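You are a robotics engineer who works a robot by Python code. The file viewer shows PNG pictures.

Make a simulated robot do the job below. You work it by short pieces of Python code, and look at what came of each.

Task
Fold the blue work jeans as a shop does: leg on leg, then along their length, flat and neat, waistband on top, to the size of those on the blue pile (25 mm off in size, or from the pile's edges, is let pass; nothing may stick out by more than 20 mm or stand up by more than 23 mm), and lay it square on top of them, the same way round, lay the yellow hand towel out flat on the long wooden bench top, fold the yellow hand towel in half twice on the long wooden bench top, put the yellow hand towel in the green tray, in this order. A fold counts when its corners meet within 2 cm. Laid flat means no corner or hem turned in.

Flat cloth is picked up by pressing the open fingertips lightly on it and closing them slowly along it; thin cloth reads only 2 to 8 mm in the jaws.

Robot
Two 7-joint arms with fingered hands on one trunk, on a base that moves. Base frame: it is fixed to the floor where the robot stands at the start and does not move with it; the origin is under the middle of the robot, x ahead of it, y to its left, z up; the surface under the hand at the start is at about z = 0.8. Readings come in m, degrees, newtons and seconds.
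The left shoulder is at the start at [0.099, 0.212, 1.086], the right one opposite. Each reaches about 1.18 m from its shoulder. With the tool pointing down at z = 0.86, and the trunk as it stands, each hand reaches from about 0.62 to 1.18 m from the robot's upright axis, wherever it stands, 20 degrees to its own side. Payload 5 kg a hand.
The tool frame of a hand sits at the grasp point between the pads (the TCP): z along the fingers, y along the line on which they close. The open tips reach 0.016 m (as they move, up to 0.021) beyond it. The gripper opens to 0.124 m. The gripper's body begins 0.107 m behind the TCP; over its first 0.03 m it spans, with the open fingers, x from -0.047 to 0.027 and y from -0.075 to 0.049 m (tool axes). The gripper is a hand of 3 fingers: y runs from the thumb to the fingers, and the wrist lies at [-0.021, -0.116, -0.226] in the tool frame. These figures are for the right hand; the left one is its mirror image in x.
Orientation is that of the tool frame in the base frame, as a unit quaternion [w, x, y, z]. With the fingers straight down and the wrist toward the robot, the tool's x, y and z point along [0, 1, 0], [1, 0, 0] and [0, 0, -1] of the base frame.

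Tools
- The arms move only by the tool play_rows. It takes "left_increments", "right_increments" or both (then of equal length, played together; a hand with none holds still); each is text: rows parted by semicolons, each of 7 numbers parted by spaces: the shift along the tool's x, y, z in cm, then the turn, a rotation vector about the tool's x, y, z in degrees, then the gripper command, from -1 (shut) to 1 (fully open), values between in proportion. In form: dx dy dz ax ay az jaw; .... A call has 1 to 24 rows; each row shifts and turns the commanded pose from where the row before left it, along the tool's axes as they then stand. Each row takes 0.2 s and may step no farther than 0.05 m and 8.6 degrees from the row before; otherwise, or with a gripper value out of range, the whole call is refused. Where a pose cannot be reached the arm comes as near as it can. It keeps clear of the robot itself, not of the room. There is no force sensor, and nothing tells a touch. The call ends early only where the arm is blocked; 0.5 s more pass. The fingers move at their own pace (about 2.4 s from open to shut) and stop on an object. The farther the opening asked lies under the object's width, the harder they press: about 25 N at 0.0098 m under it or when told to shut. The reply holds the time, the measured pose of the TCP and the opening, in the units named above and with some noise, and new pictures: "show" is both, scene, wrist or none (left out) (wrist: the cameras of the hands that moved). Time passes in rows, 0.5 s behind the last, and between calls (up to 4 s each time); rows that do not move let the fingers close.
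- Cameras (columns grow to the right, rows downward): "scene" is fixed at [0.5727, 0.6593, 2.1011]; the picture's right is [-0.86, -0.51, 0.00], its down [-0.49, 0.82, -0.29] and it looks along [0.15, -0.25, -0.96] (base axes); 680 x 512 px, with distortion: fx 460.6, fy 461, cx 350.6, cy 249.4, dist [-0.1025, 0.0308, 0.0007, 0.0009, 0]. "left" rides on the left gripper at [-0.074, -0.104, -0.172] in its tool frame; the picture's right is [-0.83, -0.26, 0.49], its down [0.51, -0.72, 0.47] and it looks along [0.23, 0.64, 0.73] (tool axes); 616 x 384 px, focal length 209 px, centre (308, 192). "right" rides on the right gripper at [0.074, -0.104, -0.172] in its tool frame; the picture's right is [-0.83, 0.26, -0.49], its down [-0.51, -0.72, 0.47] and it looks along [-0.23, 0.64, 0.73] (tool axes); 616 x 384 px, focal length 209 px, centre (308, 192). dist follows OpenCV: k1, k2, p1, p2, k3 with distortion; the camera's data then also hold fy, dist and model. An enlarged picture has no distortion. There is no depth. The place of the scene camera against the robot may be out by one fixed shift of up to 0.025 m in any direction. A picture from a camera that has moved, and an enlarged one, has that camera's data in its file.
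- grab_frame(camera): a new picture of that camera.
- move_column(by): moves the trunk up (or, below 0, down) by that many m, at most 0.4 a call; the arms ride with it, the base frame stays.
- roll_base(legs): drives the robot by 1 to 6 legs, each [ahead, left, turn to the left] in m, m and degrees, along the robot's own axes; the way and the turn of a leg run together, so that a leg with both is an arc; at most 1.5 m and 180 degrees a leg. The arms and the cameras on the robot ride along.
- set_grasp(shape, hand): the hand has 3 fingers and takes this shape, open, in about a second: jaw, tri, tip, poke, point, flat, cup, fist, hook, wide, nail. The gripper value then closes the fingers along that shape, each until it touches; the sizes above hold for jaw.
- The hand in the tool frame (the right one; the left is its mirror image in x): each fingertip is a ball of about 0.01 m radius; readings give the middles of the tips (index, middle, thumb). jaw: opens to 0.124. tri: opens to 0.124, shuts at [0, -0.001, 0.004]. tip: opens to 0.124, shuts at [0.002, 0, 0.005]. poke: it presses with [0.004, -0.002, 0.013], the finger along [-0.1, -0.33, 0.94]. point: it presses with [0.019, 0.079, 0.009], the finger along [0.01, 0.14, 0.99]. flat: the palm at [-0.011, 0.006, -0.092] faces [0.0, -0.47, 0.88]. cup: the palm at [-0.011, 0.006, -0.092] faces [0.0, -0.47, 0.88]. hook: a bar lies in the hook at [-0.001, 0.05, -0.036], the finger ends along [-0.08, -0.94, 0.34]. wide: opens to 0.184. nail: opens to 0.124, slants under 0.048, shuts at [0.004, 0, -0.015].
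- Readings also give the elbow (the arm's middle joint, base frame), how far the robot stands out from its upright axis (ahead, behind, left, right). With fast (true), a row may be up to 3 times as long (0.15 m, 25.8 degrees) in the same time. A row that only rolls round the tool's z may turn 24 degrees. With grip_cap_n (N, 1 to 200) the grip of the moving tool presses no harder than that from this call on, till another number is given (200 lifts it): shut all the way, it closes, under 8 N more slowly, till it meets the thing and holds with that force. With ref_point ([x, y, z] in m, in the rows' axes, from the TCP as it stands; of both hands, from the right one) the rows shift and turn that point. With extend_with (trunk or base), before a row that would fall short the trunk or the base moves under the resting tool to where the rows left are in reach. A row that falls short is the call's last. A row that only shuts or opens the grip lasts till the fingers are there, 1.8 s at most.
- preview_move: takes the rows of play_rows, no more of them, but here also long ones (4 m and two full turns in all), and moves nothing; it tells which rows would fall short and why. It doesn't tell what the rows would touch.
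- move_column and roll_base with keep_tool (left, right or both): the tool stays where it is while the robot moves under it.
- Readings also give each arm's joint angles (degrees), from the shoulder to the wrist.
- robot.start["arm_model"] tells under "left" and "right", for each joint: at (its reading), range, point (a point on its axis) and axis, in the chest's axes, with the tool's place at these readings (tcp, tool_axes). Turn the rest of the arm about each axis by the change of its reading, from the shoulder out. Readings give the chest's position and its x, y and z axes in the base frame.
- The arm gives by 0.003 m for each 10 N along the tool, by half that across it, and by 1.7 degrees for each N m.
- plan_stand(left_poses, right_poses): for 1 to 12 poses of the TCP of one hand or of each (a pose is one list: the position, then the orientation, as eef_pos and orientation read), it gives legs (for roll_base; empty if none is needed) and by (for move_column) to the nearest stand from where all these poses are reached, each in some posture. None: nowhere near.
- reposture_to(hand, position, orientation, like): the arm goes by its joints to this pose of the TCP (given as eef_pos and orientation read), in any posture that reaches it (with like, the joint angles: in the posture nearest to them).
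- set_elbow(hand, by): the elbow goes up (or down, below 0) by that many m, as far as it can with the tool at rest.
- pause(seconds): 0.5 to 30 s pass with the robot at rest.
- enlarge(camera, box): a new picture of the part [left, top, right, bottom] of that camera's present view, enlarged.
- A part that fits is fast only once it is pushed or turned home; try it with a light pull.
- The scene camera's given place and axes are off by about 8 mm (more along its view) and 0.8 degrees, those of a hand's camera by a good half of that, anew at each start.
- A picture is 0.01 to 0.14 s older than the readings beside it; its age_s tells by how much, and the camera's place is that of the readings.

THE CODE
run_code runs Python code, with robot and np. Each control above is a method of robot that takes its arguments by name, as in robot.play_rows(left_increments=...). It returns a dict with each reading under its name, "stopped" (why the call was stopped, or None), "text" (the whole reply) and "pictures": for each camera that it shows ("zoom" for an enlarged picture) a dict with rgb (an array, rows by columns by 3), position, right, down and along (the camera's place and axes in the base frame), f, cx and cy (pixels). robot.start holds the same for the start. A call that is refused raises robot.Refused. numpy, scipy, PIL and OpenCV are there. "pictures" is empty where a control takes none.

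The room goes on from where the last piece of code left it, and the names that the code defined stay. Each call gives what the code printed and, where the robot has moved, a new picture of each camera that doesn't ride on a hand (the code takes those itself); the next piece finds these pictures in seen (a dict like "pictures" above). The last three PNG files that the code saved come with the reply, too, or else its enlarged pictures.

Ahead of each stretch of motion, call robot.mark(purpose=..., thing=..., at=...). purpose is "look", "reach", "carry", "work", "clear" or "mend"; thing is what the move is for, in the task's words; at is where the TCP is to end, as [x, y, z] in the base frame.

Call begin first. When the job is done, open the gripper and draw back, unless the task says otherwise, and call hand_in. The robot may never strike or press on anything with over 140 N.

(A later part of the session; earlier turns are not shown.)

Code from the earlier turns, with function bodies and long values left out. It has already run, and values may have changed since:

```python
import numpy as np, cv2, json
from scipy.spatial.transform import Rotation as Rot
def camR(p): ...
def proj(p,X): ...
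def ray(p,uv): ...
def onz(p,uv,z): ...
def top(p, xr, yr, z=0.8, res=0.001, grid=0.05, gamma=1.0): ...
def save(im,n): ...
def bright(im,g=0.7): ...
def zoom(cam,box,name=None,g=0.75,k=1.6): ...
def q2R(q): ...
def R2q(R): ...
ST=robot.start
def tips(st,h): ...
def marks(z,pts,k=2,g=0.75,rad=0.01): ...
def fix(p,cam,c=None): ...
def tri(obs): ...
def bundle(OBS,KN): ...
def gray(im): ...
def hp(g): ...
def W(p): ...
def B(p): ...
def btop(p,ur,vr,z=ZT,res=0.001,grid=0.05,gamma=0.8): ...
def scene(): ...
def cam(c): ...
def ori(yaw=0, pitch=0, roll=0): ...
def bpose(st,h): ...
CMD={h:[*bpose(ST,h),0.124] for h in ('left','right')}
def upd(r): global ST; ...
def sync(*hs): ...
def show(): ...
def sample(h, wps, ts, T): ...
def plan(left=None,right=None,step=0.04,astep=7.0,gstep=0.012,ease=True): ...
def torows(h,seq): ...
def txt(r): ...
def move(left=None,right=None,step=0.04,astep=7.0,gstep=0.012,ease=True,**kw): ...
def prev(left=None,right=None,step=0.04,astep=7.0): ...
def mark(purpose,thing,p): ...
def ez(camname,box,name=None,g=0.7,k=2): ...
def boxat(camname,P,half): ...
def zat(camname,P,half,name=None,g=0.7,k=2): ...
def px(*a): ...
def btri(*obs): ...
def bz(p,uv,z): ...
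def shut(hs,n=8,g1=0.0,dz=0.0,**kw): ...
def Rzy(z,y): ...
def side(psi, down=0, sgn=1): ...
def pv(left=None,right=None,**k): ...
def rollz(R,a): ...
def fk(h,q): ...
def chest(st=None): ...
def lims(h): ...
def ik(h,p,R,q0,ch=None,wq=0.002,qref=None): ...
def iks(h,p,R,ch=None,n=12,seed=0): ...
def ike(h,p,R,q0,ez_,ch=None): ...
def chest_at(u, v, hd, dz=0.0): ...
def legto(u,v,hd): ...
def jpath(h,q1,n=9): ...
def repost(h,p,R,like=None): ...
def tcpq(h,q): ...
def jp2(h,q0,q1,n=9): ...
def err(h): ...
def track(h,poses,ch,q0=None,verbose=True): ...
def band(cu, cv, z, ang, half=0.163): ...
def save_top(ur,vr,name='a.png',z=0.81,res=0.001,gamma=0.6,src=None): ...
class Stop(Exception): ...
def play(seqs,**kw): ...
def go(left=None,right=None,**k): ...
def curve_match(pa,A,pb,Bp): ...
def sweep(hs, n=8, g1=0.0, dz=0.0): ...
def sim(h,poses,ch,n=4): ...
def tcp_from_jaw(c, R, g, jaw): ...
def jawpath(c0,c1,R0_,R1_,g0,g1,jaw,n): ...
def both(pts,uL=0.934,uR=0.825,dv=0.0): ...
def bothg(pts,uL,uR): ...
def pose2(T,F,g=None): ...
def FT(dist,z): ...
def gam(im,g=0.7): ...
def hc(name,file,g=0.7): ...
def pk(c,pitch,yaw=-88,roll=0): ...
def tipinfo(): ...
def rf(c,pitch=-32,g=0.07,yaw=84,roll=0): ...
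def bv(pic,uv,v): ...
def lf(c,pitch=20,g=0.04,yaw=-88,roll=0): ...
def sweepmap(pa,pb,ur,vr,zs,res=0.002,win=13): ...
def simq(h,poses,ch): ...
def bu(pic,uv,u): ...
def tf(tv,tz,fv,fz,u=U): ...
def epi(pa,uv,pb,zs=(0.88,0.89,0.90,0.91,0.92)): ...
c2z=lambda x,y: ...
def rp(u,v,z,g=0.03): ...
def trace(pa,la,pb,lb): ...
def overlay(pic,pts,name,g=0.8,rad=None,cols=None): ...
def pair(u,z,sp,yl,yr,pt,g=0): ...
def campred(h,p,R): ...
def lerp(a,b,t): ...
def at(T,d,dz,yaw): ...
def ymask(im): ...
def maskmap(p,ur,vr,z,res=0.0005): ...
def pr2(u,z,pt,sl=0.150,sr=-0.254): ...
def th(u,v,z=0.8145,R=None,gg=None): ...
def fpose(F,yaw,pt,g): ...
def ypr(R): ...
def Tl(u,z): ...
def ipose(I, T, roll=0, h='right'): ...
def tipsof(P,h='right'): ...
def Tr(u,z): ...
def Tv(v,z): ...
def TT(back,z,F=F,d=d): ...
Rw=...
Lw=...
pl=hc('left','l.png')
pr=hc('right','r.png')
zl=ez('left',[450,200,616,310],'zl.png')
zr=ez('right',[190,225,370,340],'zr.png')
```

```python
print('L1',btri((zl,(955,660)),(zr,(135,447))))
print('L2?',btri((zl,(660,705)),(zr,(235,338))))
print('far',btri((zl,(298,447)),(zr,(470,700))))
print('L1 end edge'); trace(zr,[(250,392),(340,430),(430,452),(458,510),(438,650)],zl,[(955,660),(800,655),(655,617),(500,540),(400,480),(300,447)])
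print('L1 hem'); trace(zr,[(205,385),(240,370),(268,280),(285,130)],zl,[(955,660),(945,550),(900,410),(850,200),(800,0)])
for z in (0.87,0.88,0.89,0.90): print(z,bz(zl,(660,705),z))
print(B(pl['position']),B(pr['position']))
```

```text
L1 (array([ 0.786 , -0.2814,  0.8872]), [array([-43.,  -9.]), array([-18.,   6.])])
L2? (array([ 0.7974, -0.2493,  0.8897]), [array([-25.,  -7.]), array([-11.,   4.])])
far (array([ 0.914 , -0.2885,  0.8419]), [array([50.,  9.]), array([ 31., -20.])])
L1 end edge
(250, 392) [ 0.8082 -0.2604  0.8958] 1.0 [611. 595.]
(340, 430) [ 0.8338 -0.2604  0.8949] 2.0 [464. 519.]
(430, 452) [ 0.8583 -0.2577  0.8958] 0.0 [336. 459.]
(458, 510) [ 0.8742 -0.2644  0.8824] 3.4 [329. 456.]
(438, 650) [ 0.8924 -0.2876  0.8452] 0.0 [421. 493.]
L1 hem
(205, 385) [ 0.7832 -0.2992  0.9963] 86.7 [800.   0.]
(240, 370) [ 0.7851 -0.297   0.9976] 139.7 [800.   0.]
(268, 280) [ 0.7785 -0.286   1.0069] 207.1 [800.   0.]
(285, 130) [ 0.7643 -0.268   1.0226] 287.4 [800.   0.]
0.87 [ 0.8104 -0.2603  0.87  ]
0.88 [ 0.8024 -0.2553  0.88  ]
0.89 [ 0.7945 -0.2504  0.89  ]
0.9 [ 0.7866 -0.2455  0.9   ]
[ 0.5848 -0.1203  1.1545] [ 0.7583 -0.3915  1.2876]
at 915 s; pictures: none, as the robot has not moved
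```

```python
s=scene(); im=btop(s,(-1.0,0.5),(-0.8,1.0),z=0.0,res=0.002,grid=0.1,gamma=0.5); save(im,'floor.png')
print([ (k,ST[k]) for k in ST if 'stands' in k or 'axis' in k or 'out' in k])
Ru=lambda a: Rot.from_euler('x',a,degrees=True).as_matrix()
HS=Ru(-90)@ori(0,90); print(HS.round(2))
for b in [(-0.2,0.15),(-0.26,0.15),(-0.26,0.25)]:
    ch=chest_at(b[0],b[1],0); print('base',b,ch[0].round(2))
    print(simq('right',[([0.60,0.22,1.14],ori(88,8)),([0.62,0.15,0.95],ori(90,30)),([0.555,0.13,0.845],ori(90,30)),([0.565,-0.28,0.84],ori(90,20))],ch)[0])
    print(simq('left',[([0.54,0.40,1.10],ori(-10,42)),([0.53,0.33,0.98],Ru(-45)@ori(0,70)),([0.49,0.23,0.92],HS),([0.55,0.23,0.92],HS),([0.56,0.33,0.93],Ru(-40)@ori(0,70)),([0.56,0.35,0.94],ori(0,50)),([0.50,0.35,0.825],ori(0,45))],ch)[0])
```

```text
[("left joints allow a turn about the tool's z of", [80.0, -70.0]), ("right joints allow a turn about the tool's z of", [230.0, -120.0]), ('stands out', [0.821, 0.278, 0.546, 0.659])]
[[ 0.  0.  1.]
 [ 0.  1. -0.]
 [-1.  0. -0.]]
base (-0.2, 0.15) [-0.14  0.15  1.19]
   r [0.6  0.22 1.14] [127.  26. -78.  77. 118. -69. -38.] e 0.000 m 43 elb [ 0.32 -0.24  1.23] wr [0.62 0.07 1.35]
   r [0.62 0.15 0.95] [ 90.  28. -46.  77. 111. -70. -60.] e 0.000 m 45 elb [ 0.26 -0.26  0.97] wr [ 0.64 -0.06  1.09]
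   r [0.56 0.13 0.84] [ 75.  31. -40.  86. 106. -68. -62.] e 0.000 m 46 elb [ 0.19 -0.29  0.89] wr [ 0.58 -0.08  0.98]
   r [ 0.56 -0.28  0.84] [ 84.  52. -43.  61. 120. -92. -89.] e 0.000 m 22 elb [ 0.15 -0.43  1.01] wr [ 0.59 -0.47  1.01]

   l [0.54 0.4  1.1 ] [ 144.   74. -113.  132.   13.  -47.   87.] e 0.000 m 12 elb [0.04 0.81 1.23] wr [0.31 0.46 1.19]
   l [0.53 0.33 0.98] [ 132.   42. -140.  129.  -25. -107.  172.] e 0.002 m 0 elb [0.25 0.67 1.22] wr [0.28 0.32 0.94]
   l [0.49 0.23 0.92] [ 39.   6. -39. 118. -74. -83. 150.] e 0.000 m 22 elb [-0.03  0.39  0.71] wr [0.26 0.11 0.9 ]
   l [0.55 0.23 0.92] [ 42.   1. -33. 111. -74. -76. 150.] e 0.000 m 22 elb [-0.    0.35  0.71] wr [0.32 0.11 0.9 ]
   l [0.56 0.33 0.93] [ 36.  23. -21. 121. -57. -43. 109.] e 0.000 m 23 elb [-0.05  0.54  0.74] wr [0.31 0.33 0.89]
   l [0.56 0.35 0.94] [ 135.   53. -134.  128.  -19.  -76.  121.] e 0.000 m 13 elb [0.19 0.73 1.23] wr [0.31 0.37 1.  ]
   l [0.5  0.35 0.82] [ 86.  61. -91. 128. -30. -70. 102.] e 0.000 m 15 elb [0.09 0.76 1.03] wr [0.26 0.37 0.9 ]

base (-0.26, 0.15) [-0.2   0.15  1.19]
   r [0.6  0.22 1.14] [126.  19. -77.  62. 119. -73. -45.] e 0.000 m 41 elb [ 0.28 -0.19  1.23] wr [0.62 0.07 1.35]
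   r [0.62 0.15 0.95] [ 95.  22. -46.  62. 112. -74. -66.] e 0.000 m 41 elb [ 0.24 -0.22  1.  ] wr [ 0.64 -0.06  1.09]
   r [0.56 0.13 0.84] [ 81.  26. -40.  73. 107. -72. -68.] e 0.000 m 43 elb [ 0.17 -0.25  0.91] wr [ 0.58 -0.08  0.98]
   r [ 0.56 -0.28  0.84] [ 93.  44. -47.  43. 117. -97. -94.] e 0.000 m 18 elb [ 0.15 -0.37  1.03] wr [ 0.59 -0.47  1.01]

   l [0.54 0.4  1.1 ] [ 139.   69. -109.  123.   14.  -43.   86.] e 0.000 m 20 elb [0.02 0.79 1.23] wr [0.31 0.46 1.19]
   l [0.53 0.33 0.98] [ 67.  48. -58. 121. -45. -72. 133.] e 0.001 m 23 elb [0.04 0.69 0.91] wr [0.28 0.32 0.94]
   l [0.49 0.23 0.92] [ 43.   2. -35. 111. -73. -77. 150.] e 0.000 m 21 elb [-0.06  0.36  0.72] wr [0.26 0.11 0.9 ]
   l [0.55 0.23 0.92] [ 48.   0. -32. 103. -72. -74. 152.] e 0.000 m 20 elb [-0.01  0.34  0.73] wr [0.32 0.11 0.9 ]
   l [0.56 0.33 0.93] [ 43.  22. -22. 113. -56. -41. 110.] e 0.000 m 30 elb [-0.06  0.53  0.75] wr [0.31 0.33 0.89]
   l [0.56 0.35 0.94] [ 134.   50. -131.  120.  -17.  -71.  122.] e 0.000 m 15 elb [0.15 0.71 1.23] wr [0.31 0.37 1.  ]
   l [0.5  0.35 0.82] [ 134.   42. -147.  121.  -20.  -80.  135.] e 0.000 m 0 elb [0.19 0.66 1.23] wr [0.26 0.37 0.9 ]

base (-0.26, 0.25) [-0.2   0.25  1.19]
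   r [0.6  0.22 1.14] [127.  28. -78.  65. 122. -76. -50.] e 0.000 m 39 elb [ 0.26 -0.16  1.23] wr [0.62 0.07 1.35]
   r [0.62 0.15 0.95] [ 94.  28. -44.  60. 116. -80. -71.] e 0.000 m 35 elb [ 0.22 -0.17  1.01] wr [ 0.64 -0.06  1.09]
   r [0.56 0.13 0.84] [ 80.  32. -37.  71. 112. -77. -73.] e 0.000 m 37 elb [ 0.15 -0.2   0.93] wr [ 0.58 -0.08  0.98]
   r [ 0.56 -0.28  0.84] [ 105.   35.  -38.    9.   97. -109. -114.] e 0.057 m 5 elb [ 0.21 -0.22  1.09] wr [ 0.58 -0.46  1.02]

   l [0.54 0.4  1.1 ] [ 133.   58. -102.  125.   13.  -55.   89.] e 0.000 m 19 elb [0.1  0.85 1.23] wr [0.31 0.46 1.19]
   l [0.53 0.33 0.98] [ 70.  36. -62. 118. -48. -78. 127.] e 0.000 m 25 elb [0.09 0.72 0.88] wr [0.28 0.32 0.94]
   l [0.49 0.23 0.92] [ 48.  -3. -43. 103. -77. -85. 153.] e 0.000 m 19 elb [-0.02  0.41  0.73] wr [0.26 0.11 0.9 ]
   l [0.55 0.23 0.92] [ 53.  -4. -40.  95. -75. -82. 155.] e 0.000 m 16 elb [0.02 0.4  0.75] wr [0.32 0.11 0.9 ]
   l [0.56 0.33 0.93] [ 49.  19. -35. 111. -61. -51. 112.] e 0.000 m 33 elb [-0.01  0.6   0.75] wr [0.31 0.33 0.89]
   l [0.56 0.35 0.94] [ 132.   38. -128.  119.  -11.  -80.  121.] e 0.000 m 19 elb [0.21 0.73 1.23] wr [0.31 0.37 1.  ]
   l [0.5  0.35 0.82] [ 132.   29. -144.  120.  -10.  -87.  136.] e 0.000 m 3 elb [0.25 0.67 1.23] wr [0.26 0.37 0.9 ]
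at 915 s; pictures: floor.png
```

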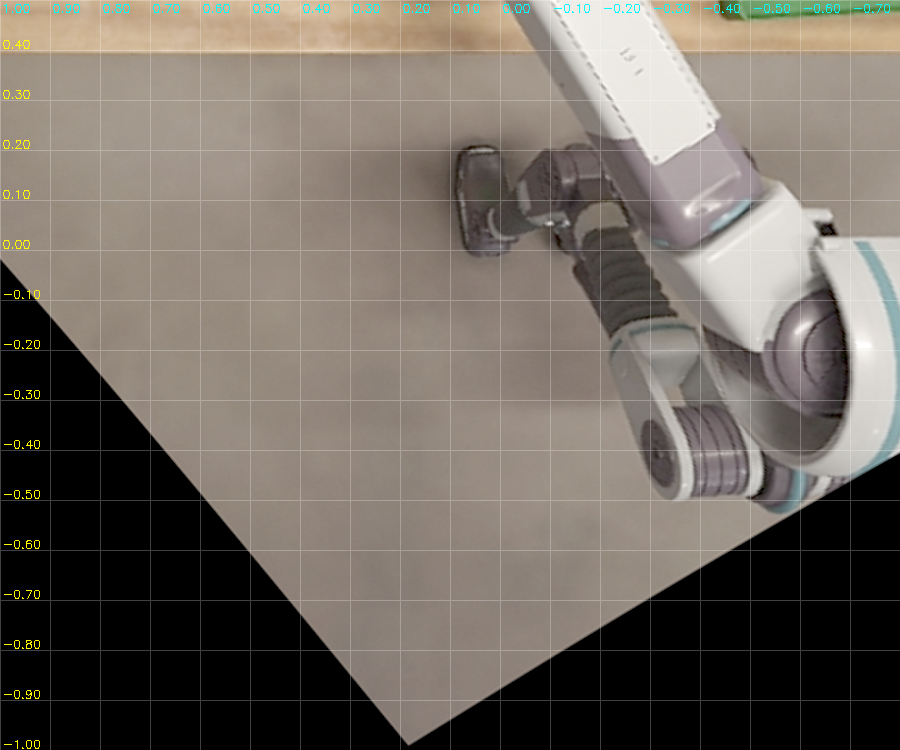

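```python
Rw=[(np.array([0.965,0.0,1.15]),ori(88,8),0.0)]
Lw=[(np.array([0.908,0.172,1.09]),ori(-10,45),0.0)]
print(pv(left=Lw,right=Rw))
mark('carry','yellow hand towel',[0.605,0.22,1.15])
go(left=Lw,right=Rw,step=0.03,astep=5)
show()
leg=legto(-0.27,0.17,0.0); print(leg)
r=upd(robot.roll_base(legs=[leg])); sync(); CMD['left'][2]=0.0; CMD['right'][2]=0.0
show()
pl=hc('left','l.png'); pr=hc('right','r.png')
```

```text
9 rows: every row is in reach
left p [0.9096 0.1741 1.0878] err [ 1.6  2.1 -2.2] ang 0.5 open 0.0044 q [119.8, 65.5, -89.5, 121.8, 9.9, -46.1, 82.9] elb [0.4  0.58 1.17]
right p [ 0.9687 -0.0004  1.1493] err [ 3.7 -0.4 -0.7] ang 0.2 open 0.008 q [123.8, 18.9, -68.5, 58.8, 112.6, -78.9, -45.9] elb [ 0.64 -0.38  1.21]
base [ 0.0916 -0.0534] 0.7000000000000011 trunk [-0.374, 0.189] t 917.6 stopped None
[-0.36025569092297716, 0.2255829487005303, -0.7000000000000011]
left p [0.5581 0.383  1.0876] err [0. 0. 0.] ang 0.0 open 0.0044 q [119.8, 65.4, -89.4, 121.8, 9.8, -46.2, 83.0] elb [0.05 0.8  1.17]
right p [0.6146 0.2081 1.1504] err [0. 0. 0.] ang 0.0 open 0.008 q [123.8, 19.0, -68.5, 59.1, 112.5, -78.7, -45.9] elb [ 0.28 -0.17  1.21]
base [-0.2645  0.1688] -0.5 trunk [-0.371, 0.192] t 920.3 stopped None
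at 922 s; pictures: scene, l.png, r.png
```

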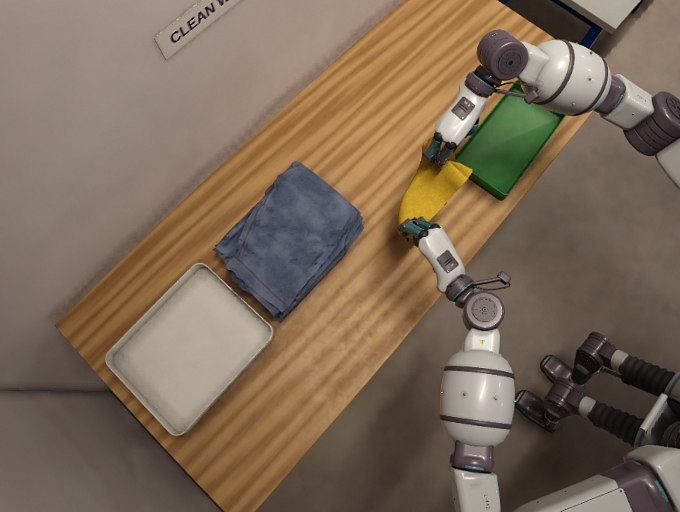

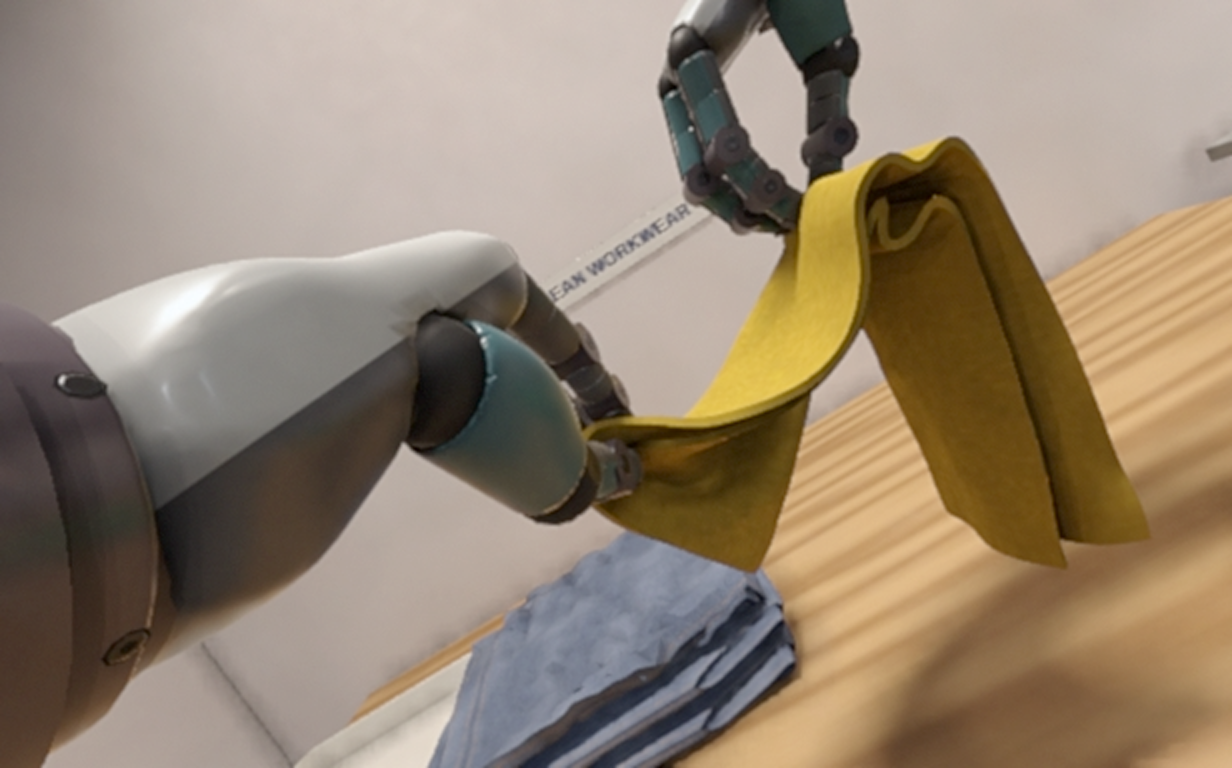

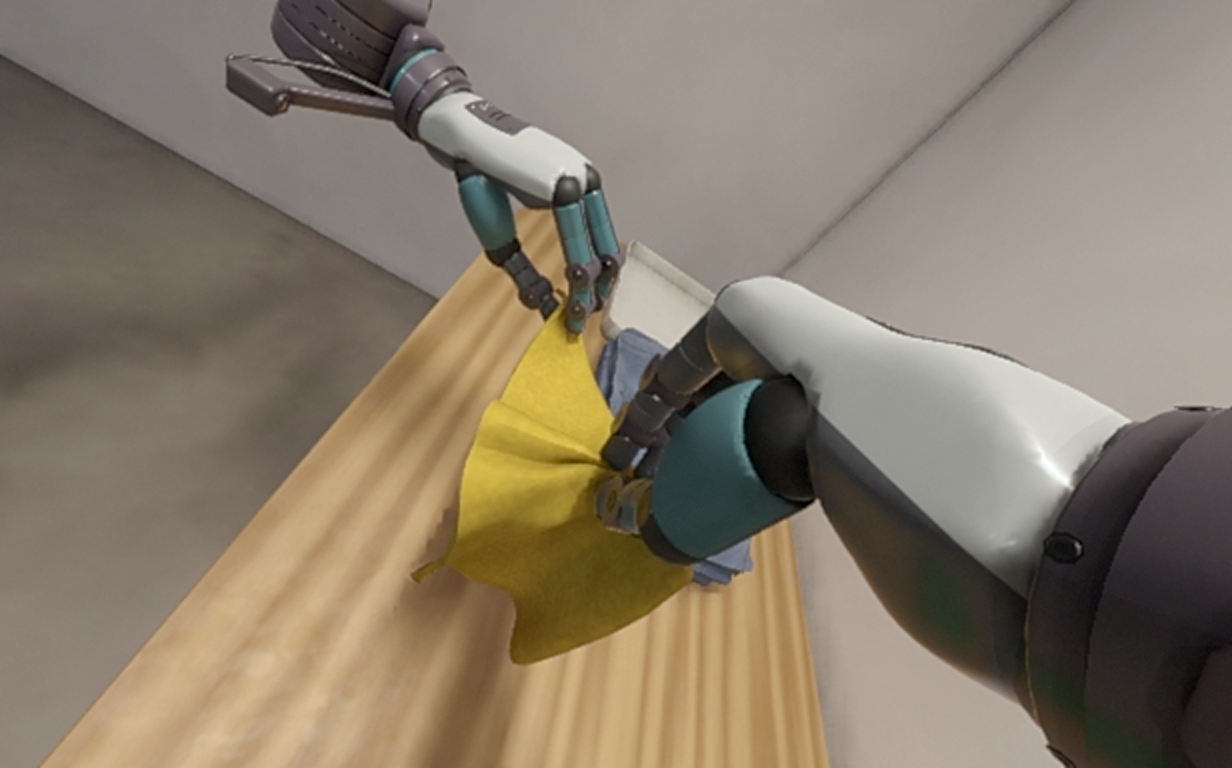

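```python
Lw=[(np.array([0.558,0.365,1.03]),Ru(-30)@ori(-7,60),0.0),(np.array([0.56,0.325,0.985]),Ru(-62)@ori(-3,76),0.0),(np.array([0.562,0.285,0.962]),Ru(-85)@ori(0,86),0.0)]
for w in Lw: print(np.linalg.norm(w[0]-CMD['right'][0]).round(3))
print(pv(left=Lw))
print(simq('left',[(p,R) for p,R,g in Lw],chest())[0])
print([ (j['range']) for j in robot.start['arm_model']['left']['joints']] if 'joints' in robot.start['arm_model']['left'] else robot.start['arm_model']['left'])
```

```text
0.206
0.21
0.21
15 rows: every row is in reach
   l [0.56 0.36 1.03] [ 136.   55. -130.  121.  -30.  -71.  154.] e 0.000 m 17 elb [0.11 0.75 1.23] wr [0.31 0.42 1.01]
   l [0.56 0.32 0.98] [ 67.  39. -55. 114. -50. -76. 147.] e 0.001 m 25 elb [0.06 0.65 0.87] wr [0.31 0.29 0.93]
   l [0.56 0.28 0.96] [ 50.   6. -29. 108. -65. -70. 143.] e 0.000 m 28 elb [-0.    0.41  0.73] wr [0.33 0.19 0.93]

{'at': [29.79, 74.82, 56.0, 120.94, 86.34, -105.5, 18.77], 'range': [[-66.0, 170.0], [-23.0, 147.0], [-147.0, 147.0], [2.0, 144.0], [-164.0, 164.0], [-115.0, 115.0], [-172.0, 172.0]], 'point': [[0.02, 0.1279, 0.0], [0.02, 0.2117, 0.0], [0.0387, 0.3502, -0.0326], [0.0854, 0.6812, -0.0738], [0.0922, 0.6712, 0.0715], [0.0947, 0.5781, 0.357], [0.1474, 0.5781, 0.341]], 'axis': [[0.0, -1.0, 0.0], [0.8679, 0.0, 0.4968], [-0.1301, -0.9651, 0.2273], [0.9876, -0.1464, -0.0565], [-0.0084, 0.31, -0.9507], [-0.0934, -0.9468, -0.3079], [-0.9571, 0.0002, 0.2897]], 'slides': [False, False, False, False, False, False, False], 'tcp': [0.3213, 0.5567, 0.2432], 'tool_axes': [[0.0001, 1.0, -0.0001], [0.8074, 0.0, 0.59], [0.59, -0.0002, -0.8074]]}
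at 925 s; pictures: scene
```

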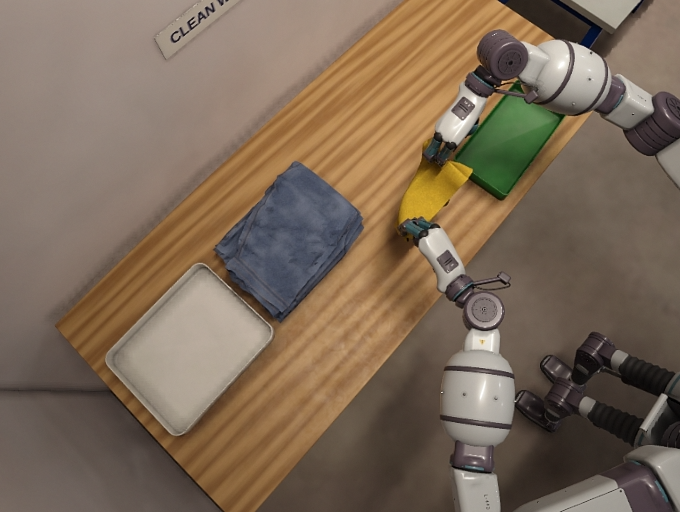

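```python
mark('mend','yellow hand towel, corners',Lw[-1][0])
go(left=Lw,step=0.025,astep=6)
show()
pl=hc('left','l.png'); pr=hc('right','r.png'); zs=zat('scene',[0.58,0.25,0.98],0.18,'zs.png')
```

```text
left p [0.5634 0.2833 0.9631] err [ 1.4 -1.7  1.1] ang 0.3 open 0.0042 q [69.3, 26.1, -57.3, 108.8, -47.0, -94.8, 159.9] elb [0.11 0.56 0.84]
right p [0.6174 0.2058 1.1486] err [ 2.8 -2.3 -1.8] ang 0.1 open 0.008 q [123.7, 19.0, -68.5, 59.0, 112.6, -78.8, -45.9] elb [ 0.28 -0.17  1.21]
base [-0.2645  0.1688] -0.5 trunk [-0.371, 0.192] t 929.3 stopped None
at 930 s; pictures: scene, l.png, r.png, zs.png
```

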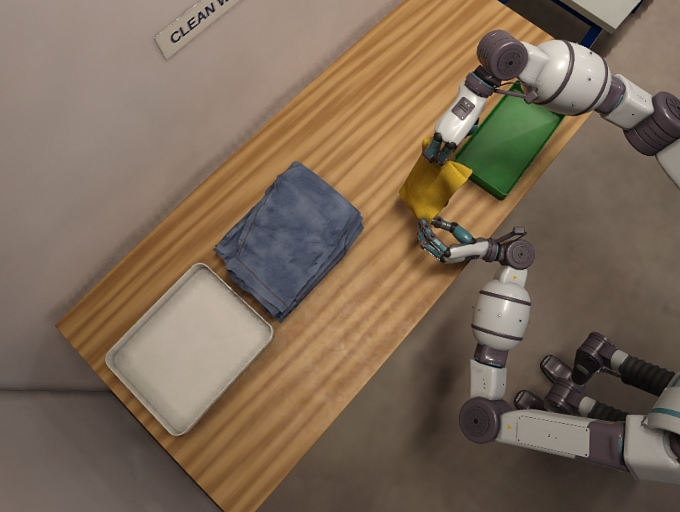

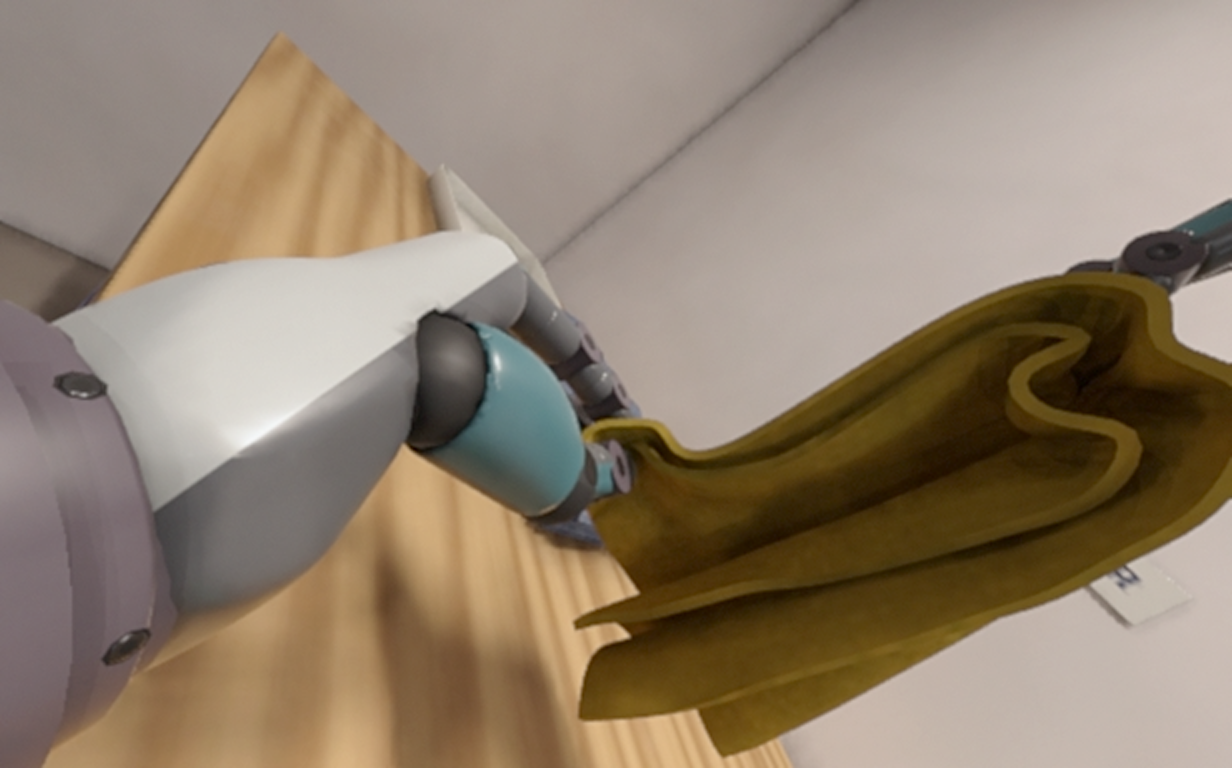

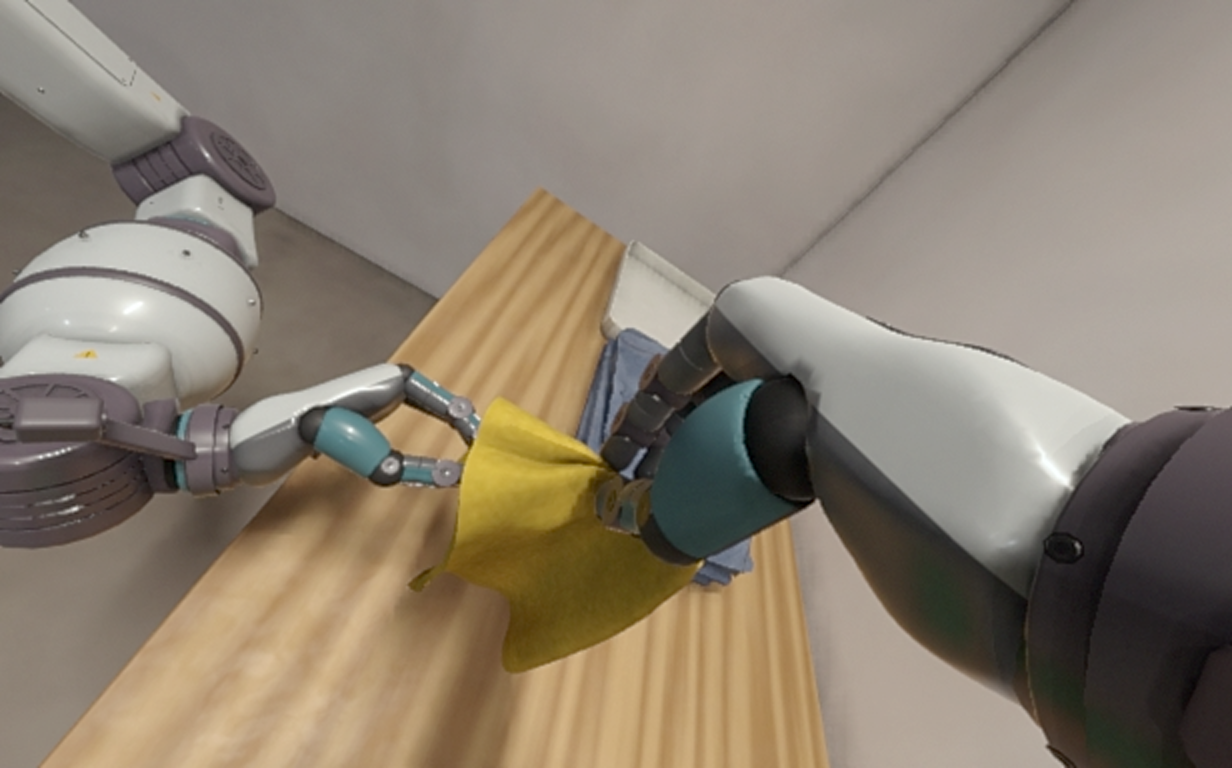

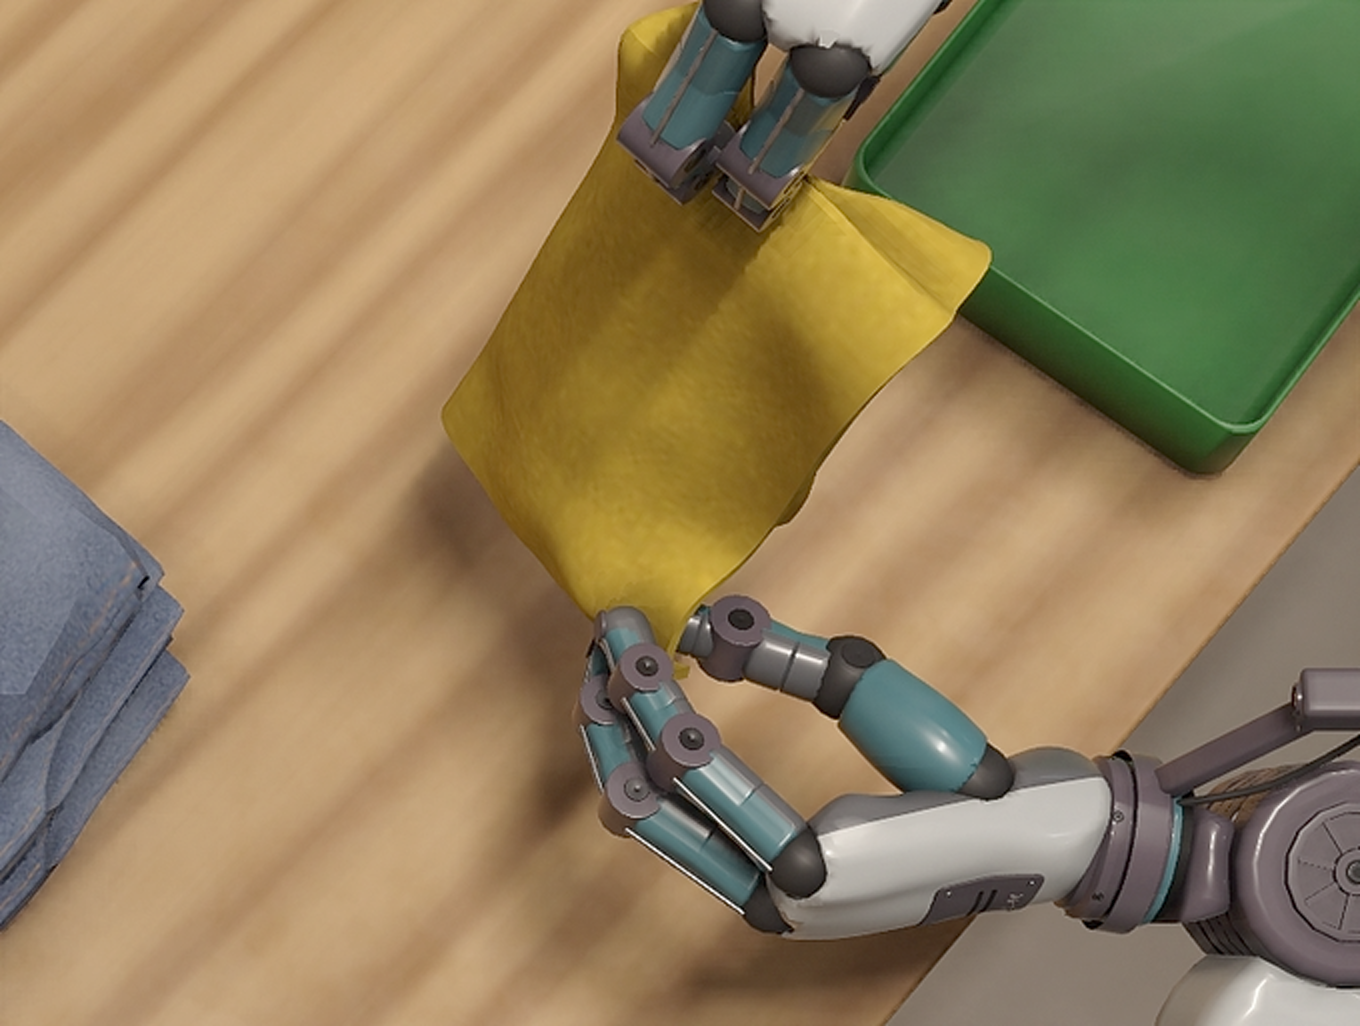

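```python
p,R,g=CMD['left']
Lw=[(p+np.array([-0.004,-0.004,-0.002]),R,0.025),(np.array([0.525,0.268,0.952]),Ru(-86)@ori(0,86),0.07),(np.array([0.50,0.228,0.938]),Ru(-86)@ori(0,86),0.12)]
print(pv(left=Lw))
go(left=Lw,step=0.015,gstep=0.011)
upd(robot.pause(seconds=1.0))
show()
pl=hc('left','l.png'); pr=hc('right','r.png'); zs=zat('scene',[0.58,0.23,0.98],0.16,'zs.png')
```

```text
11 rows: every row is in reach
left p [0.5024 0.2262 0.939 ] err [ 2.4 -1.8  1. ] ang 0.4 open 0.1161 q [58.5, 17.2, -52.7, 111.8, -59.4, -93.4, 154.0] elb [0.05 0.49 0.77]
right p [0.6175 0.2061 1.1486] err [ 2.9 -2.1 -1.8] ang 0.1 open 0.008 q [123.8, 19.0, -68.5, 59.0, 112.6, -78.8, -45.9] elb [ 0.28 -0.17  1.21]
base [-0.2645  0.1688] -0.5 trunk [-0.371, 0.192] t 933.8 stopped None
at 935 s; pictures: scene, l.png, r.png, zs.png
```

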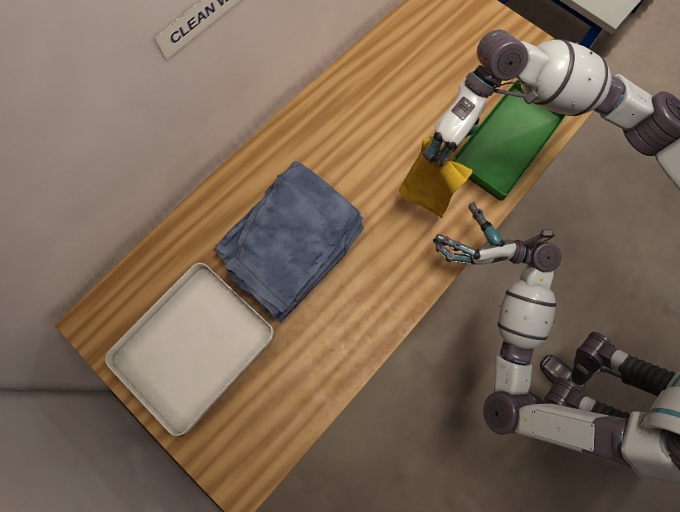

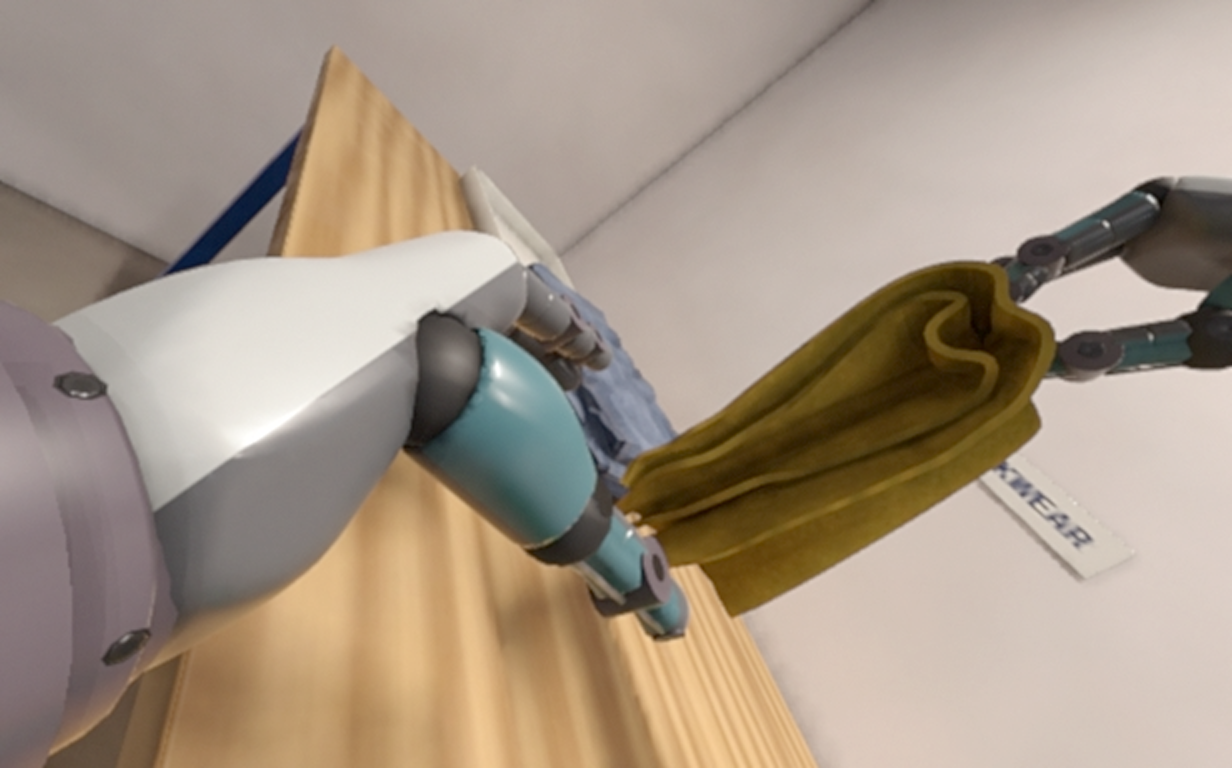

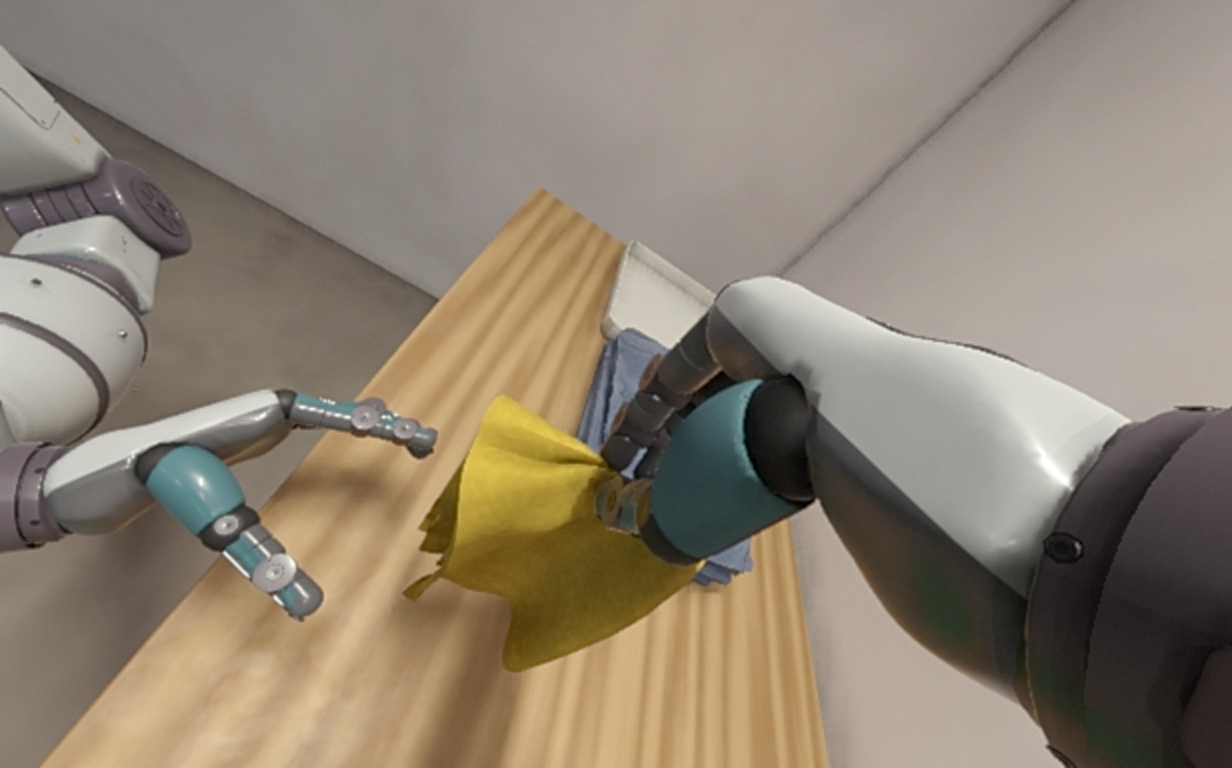

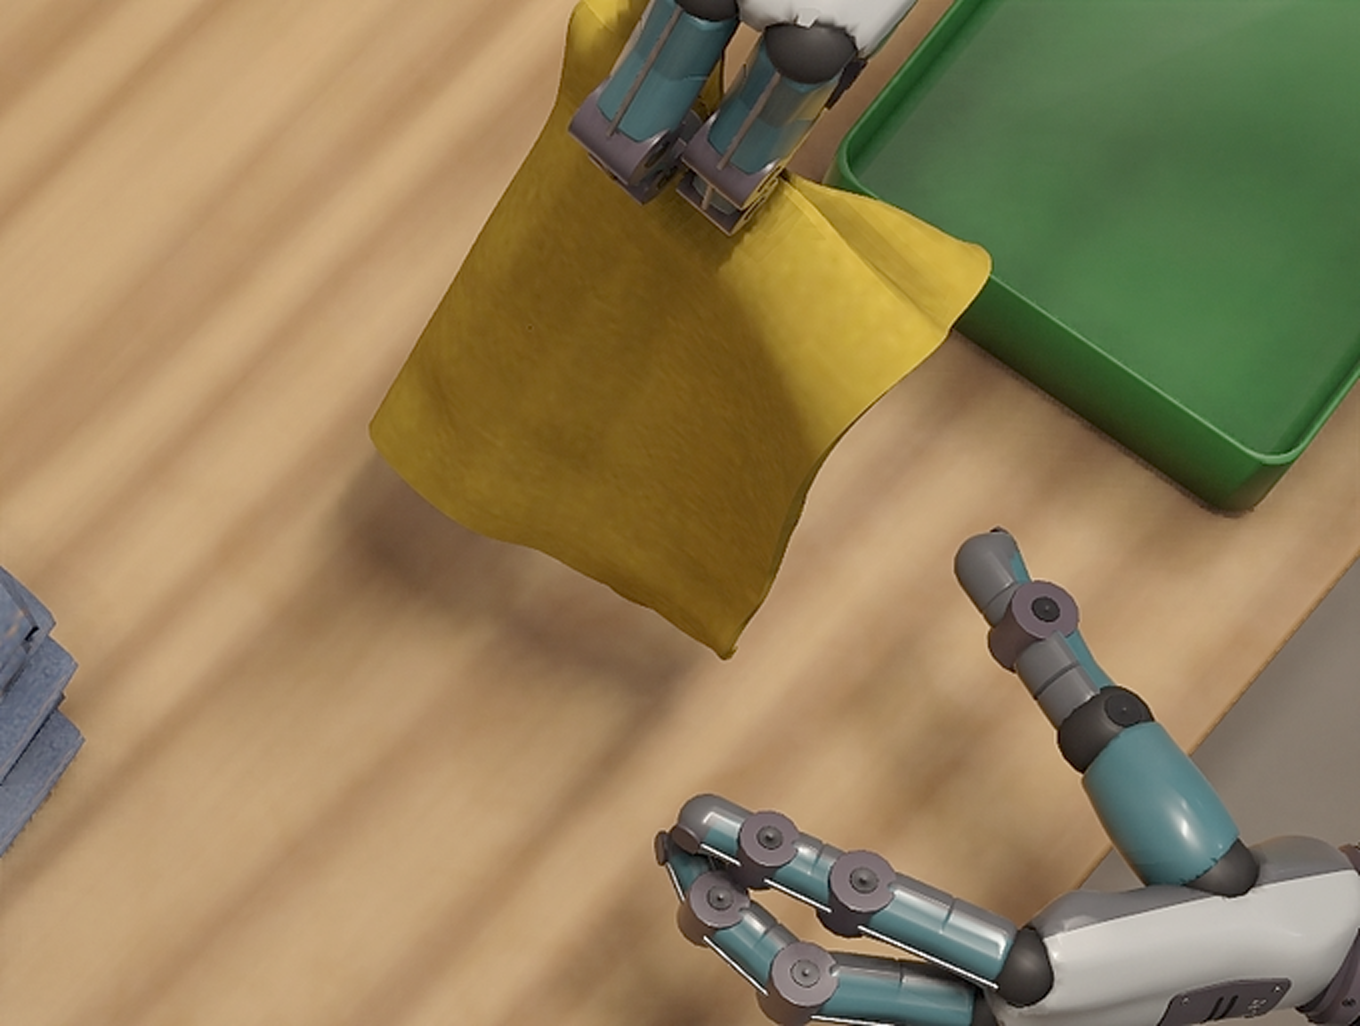

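```python
zl=ez('left',[290,215,400,315],'zl.png',g=0.55); zr=ez('right',[185,235,275,315],'zr.png',g=0.55); zs2=zat('scene',[0.56,0.235,0.91],0.05,'zs2.png',g=0.55)
print(np.array([B(t) for t in tips(ST,'left')]))
```

```text
[[0.5116 0.2955 0.953 ]
 [0.5108 0.2959 0.9277]
 [0.5    0.1552 0.9339]]
at 935 s; pictures: zl.png, zr.png, zs2.png
```

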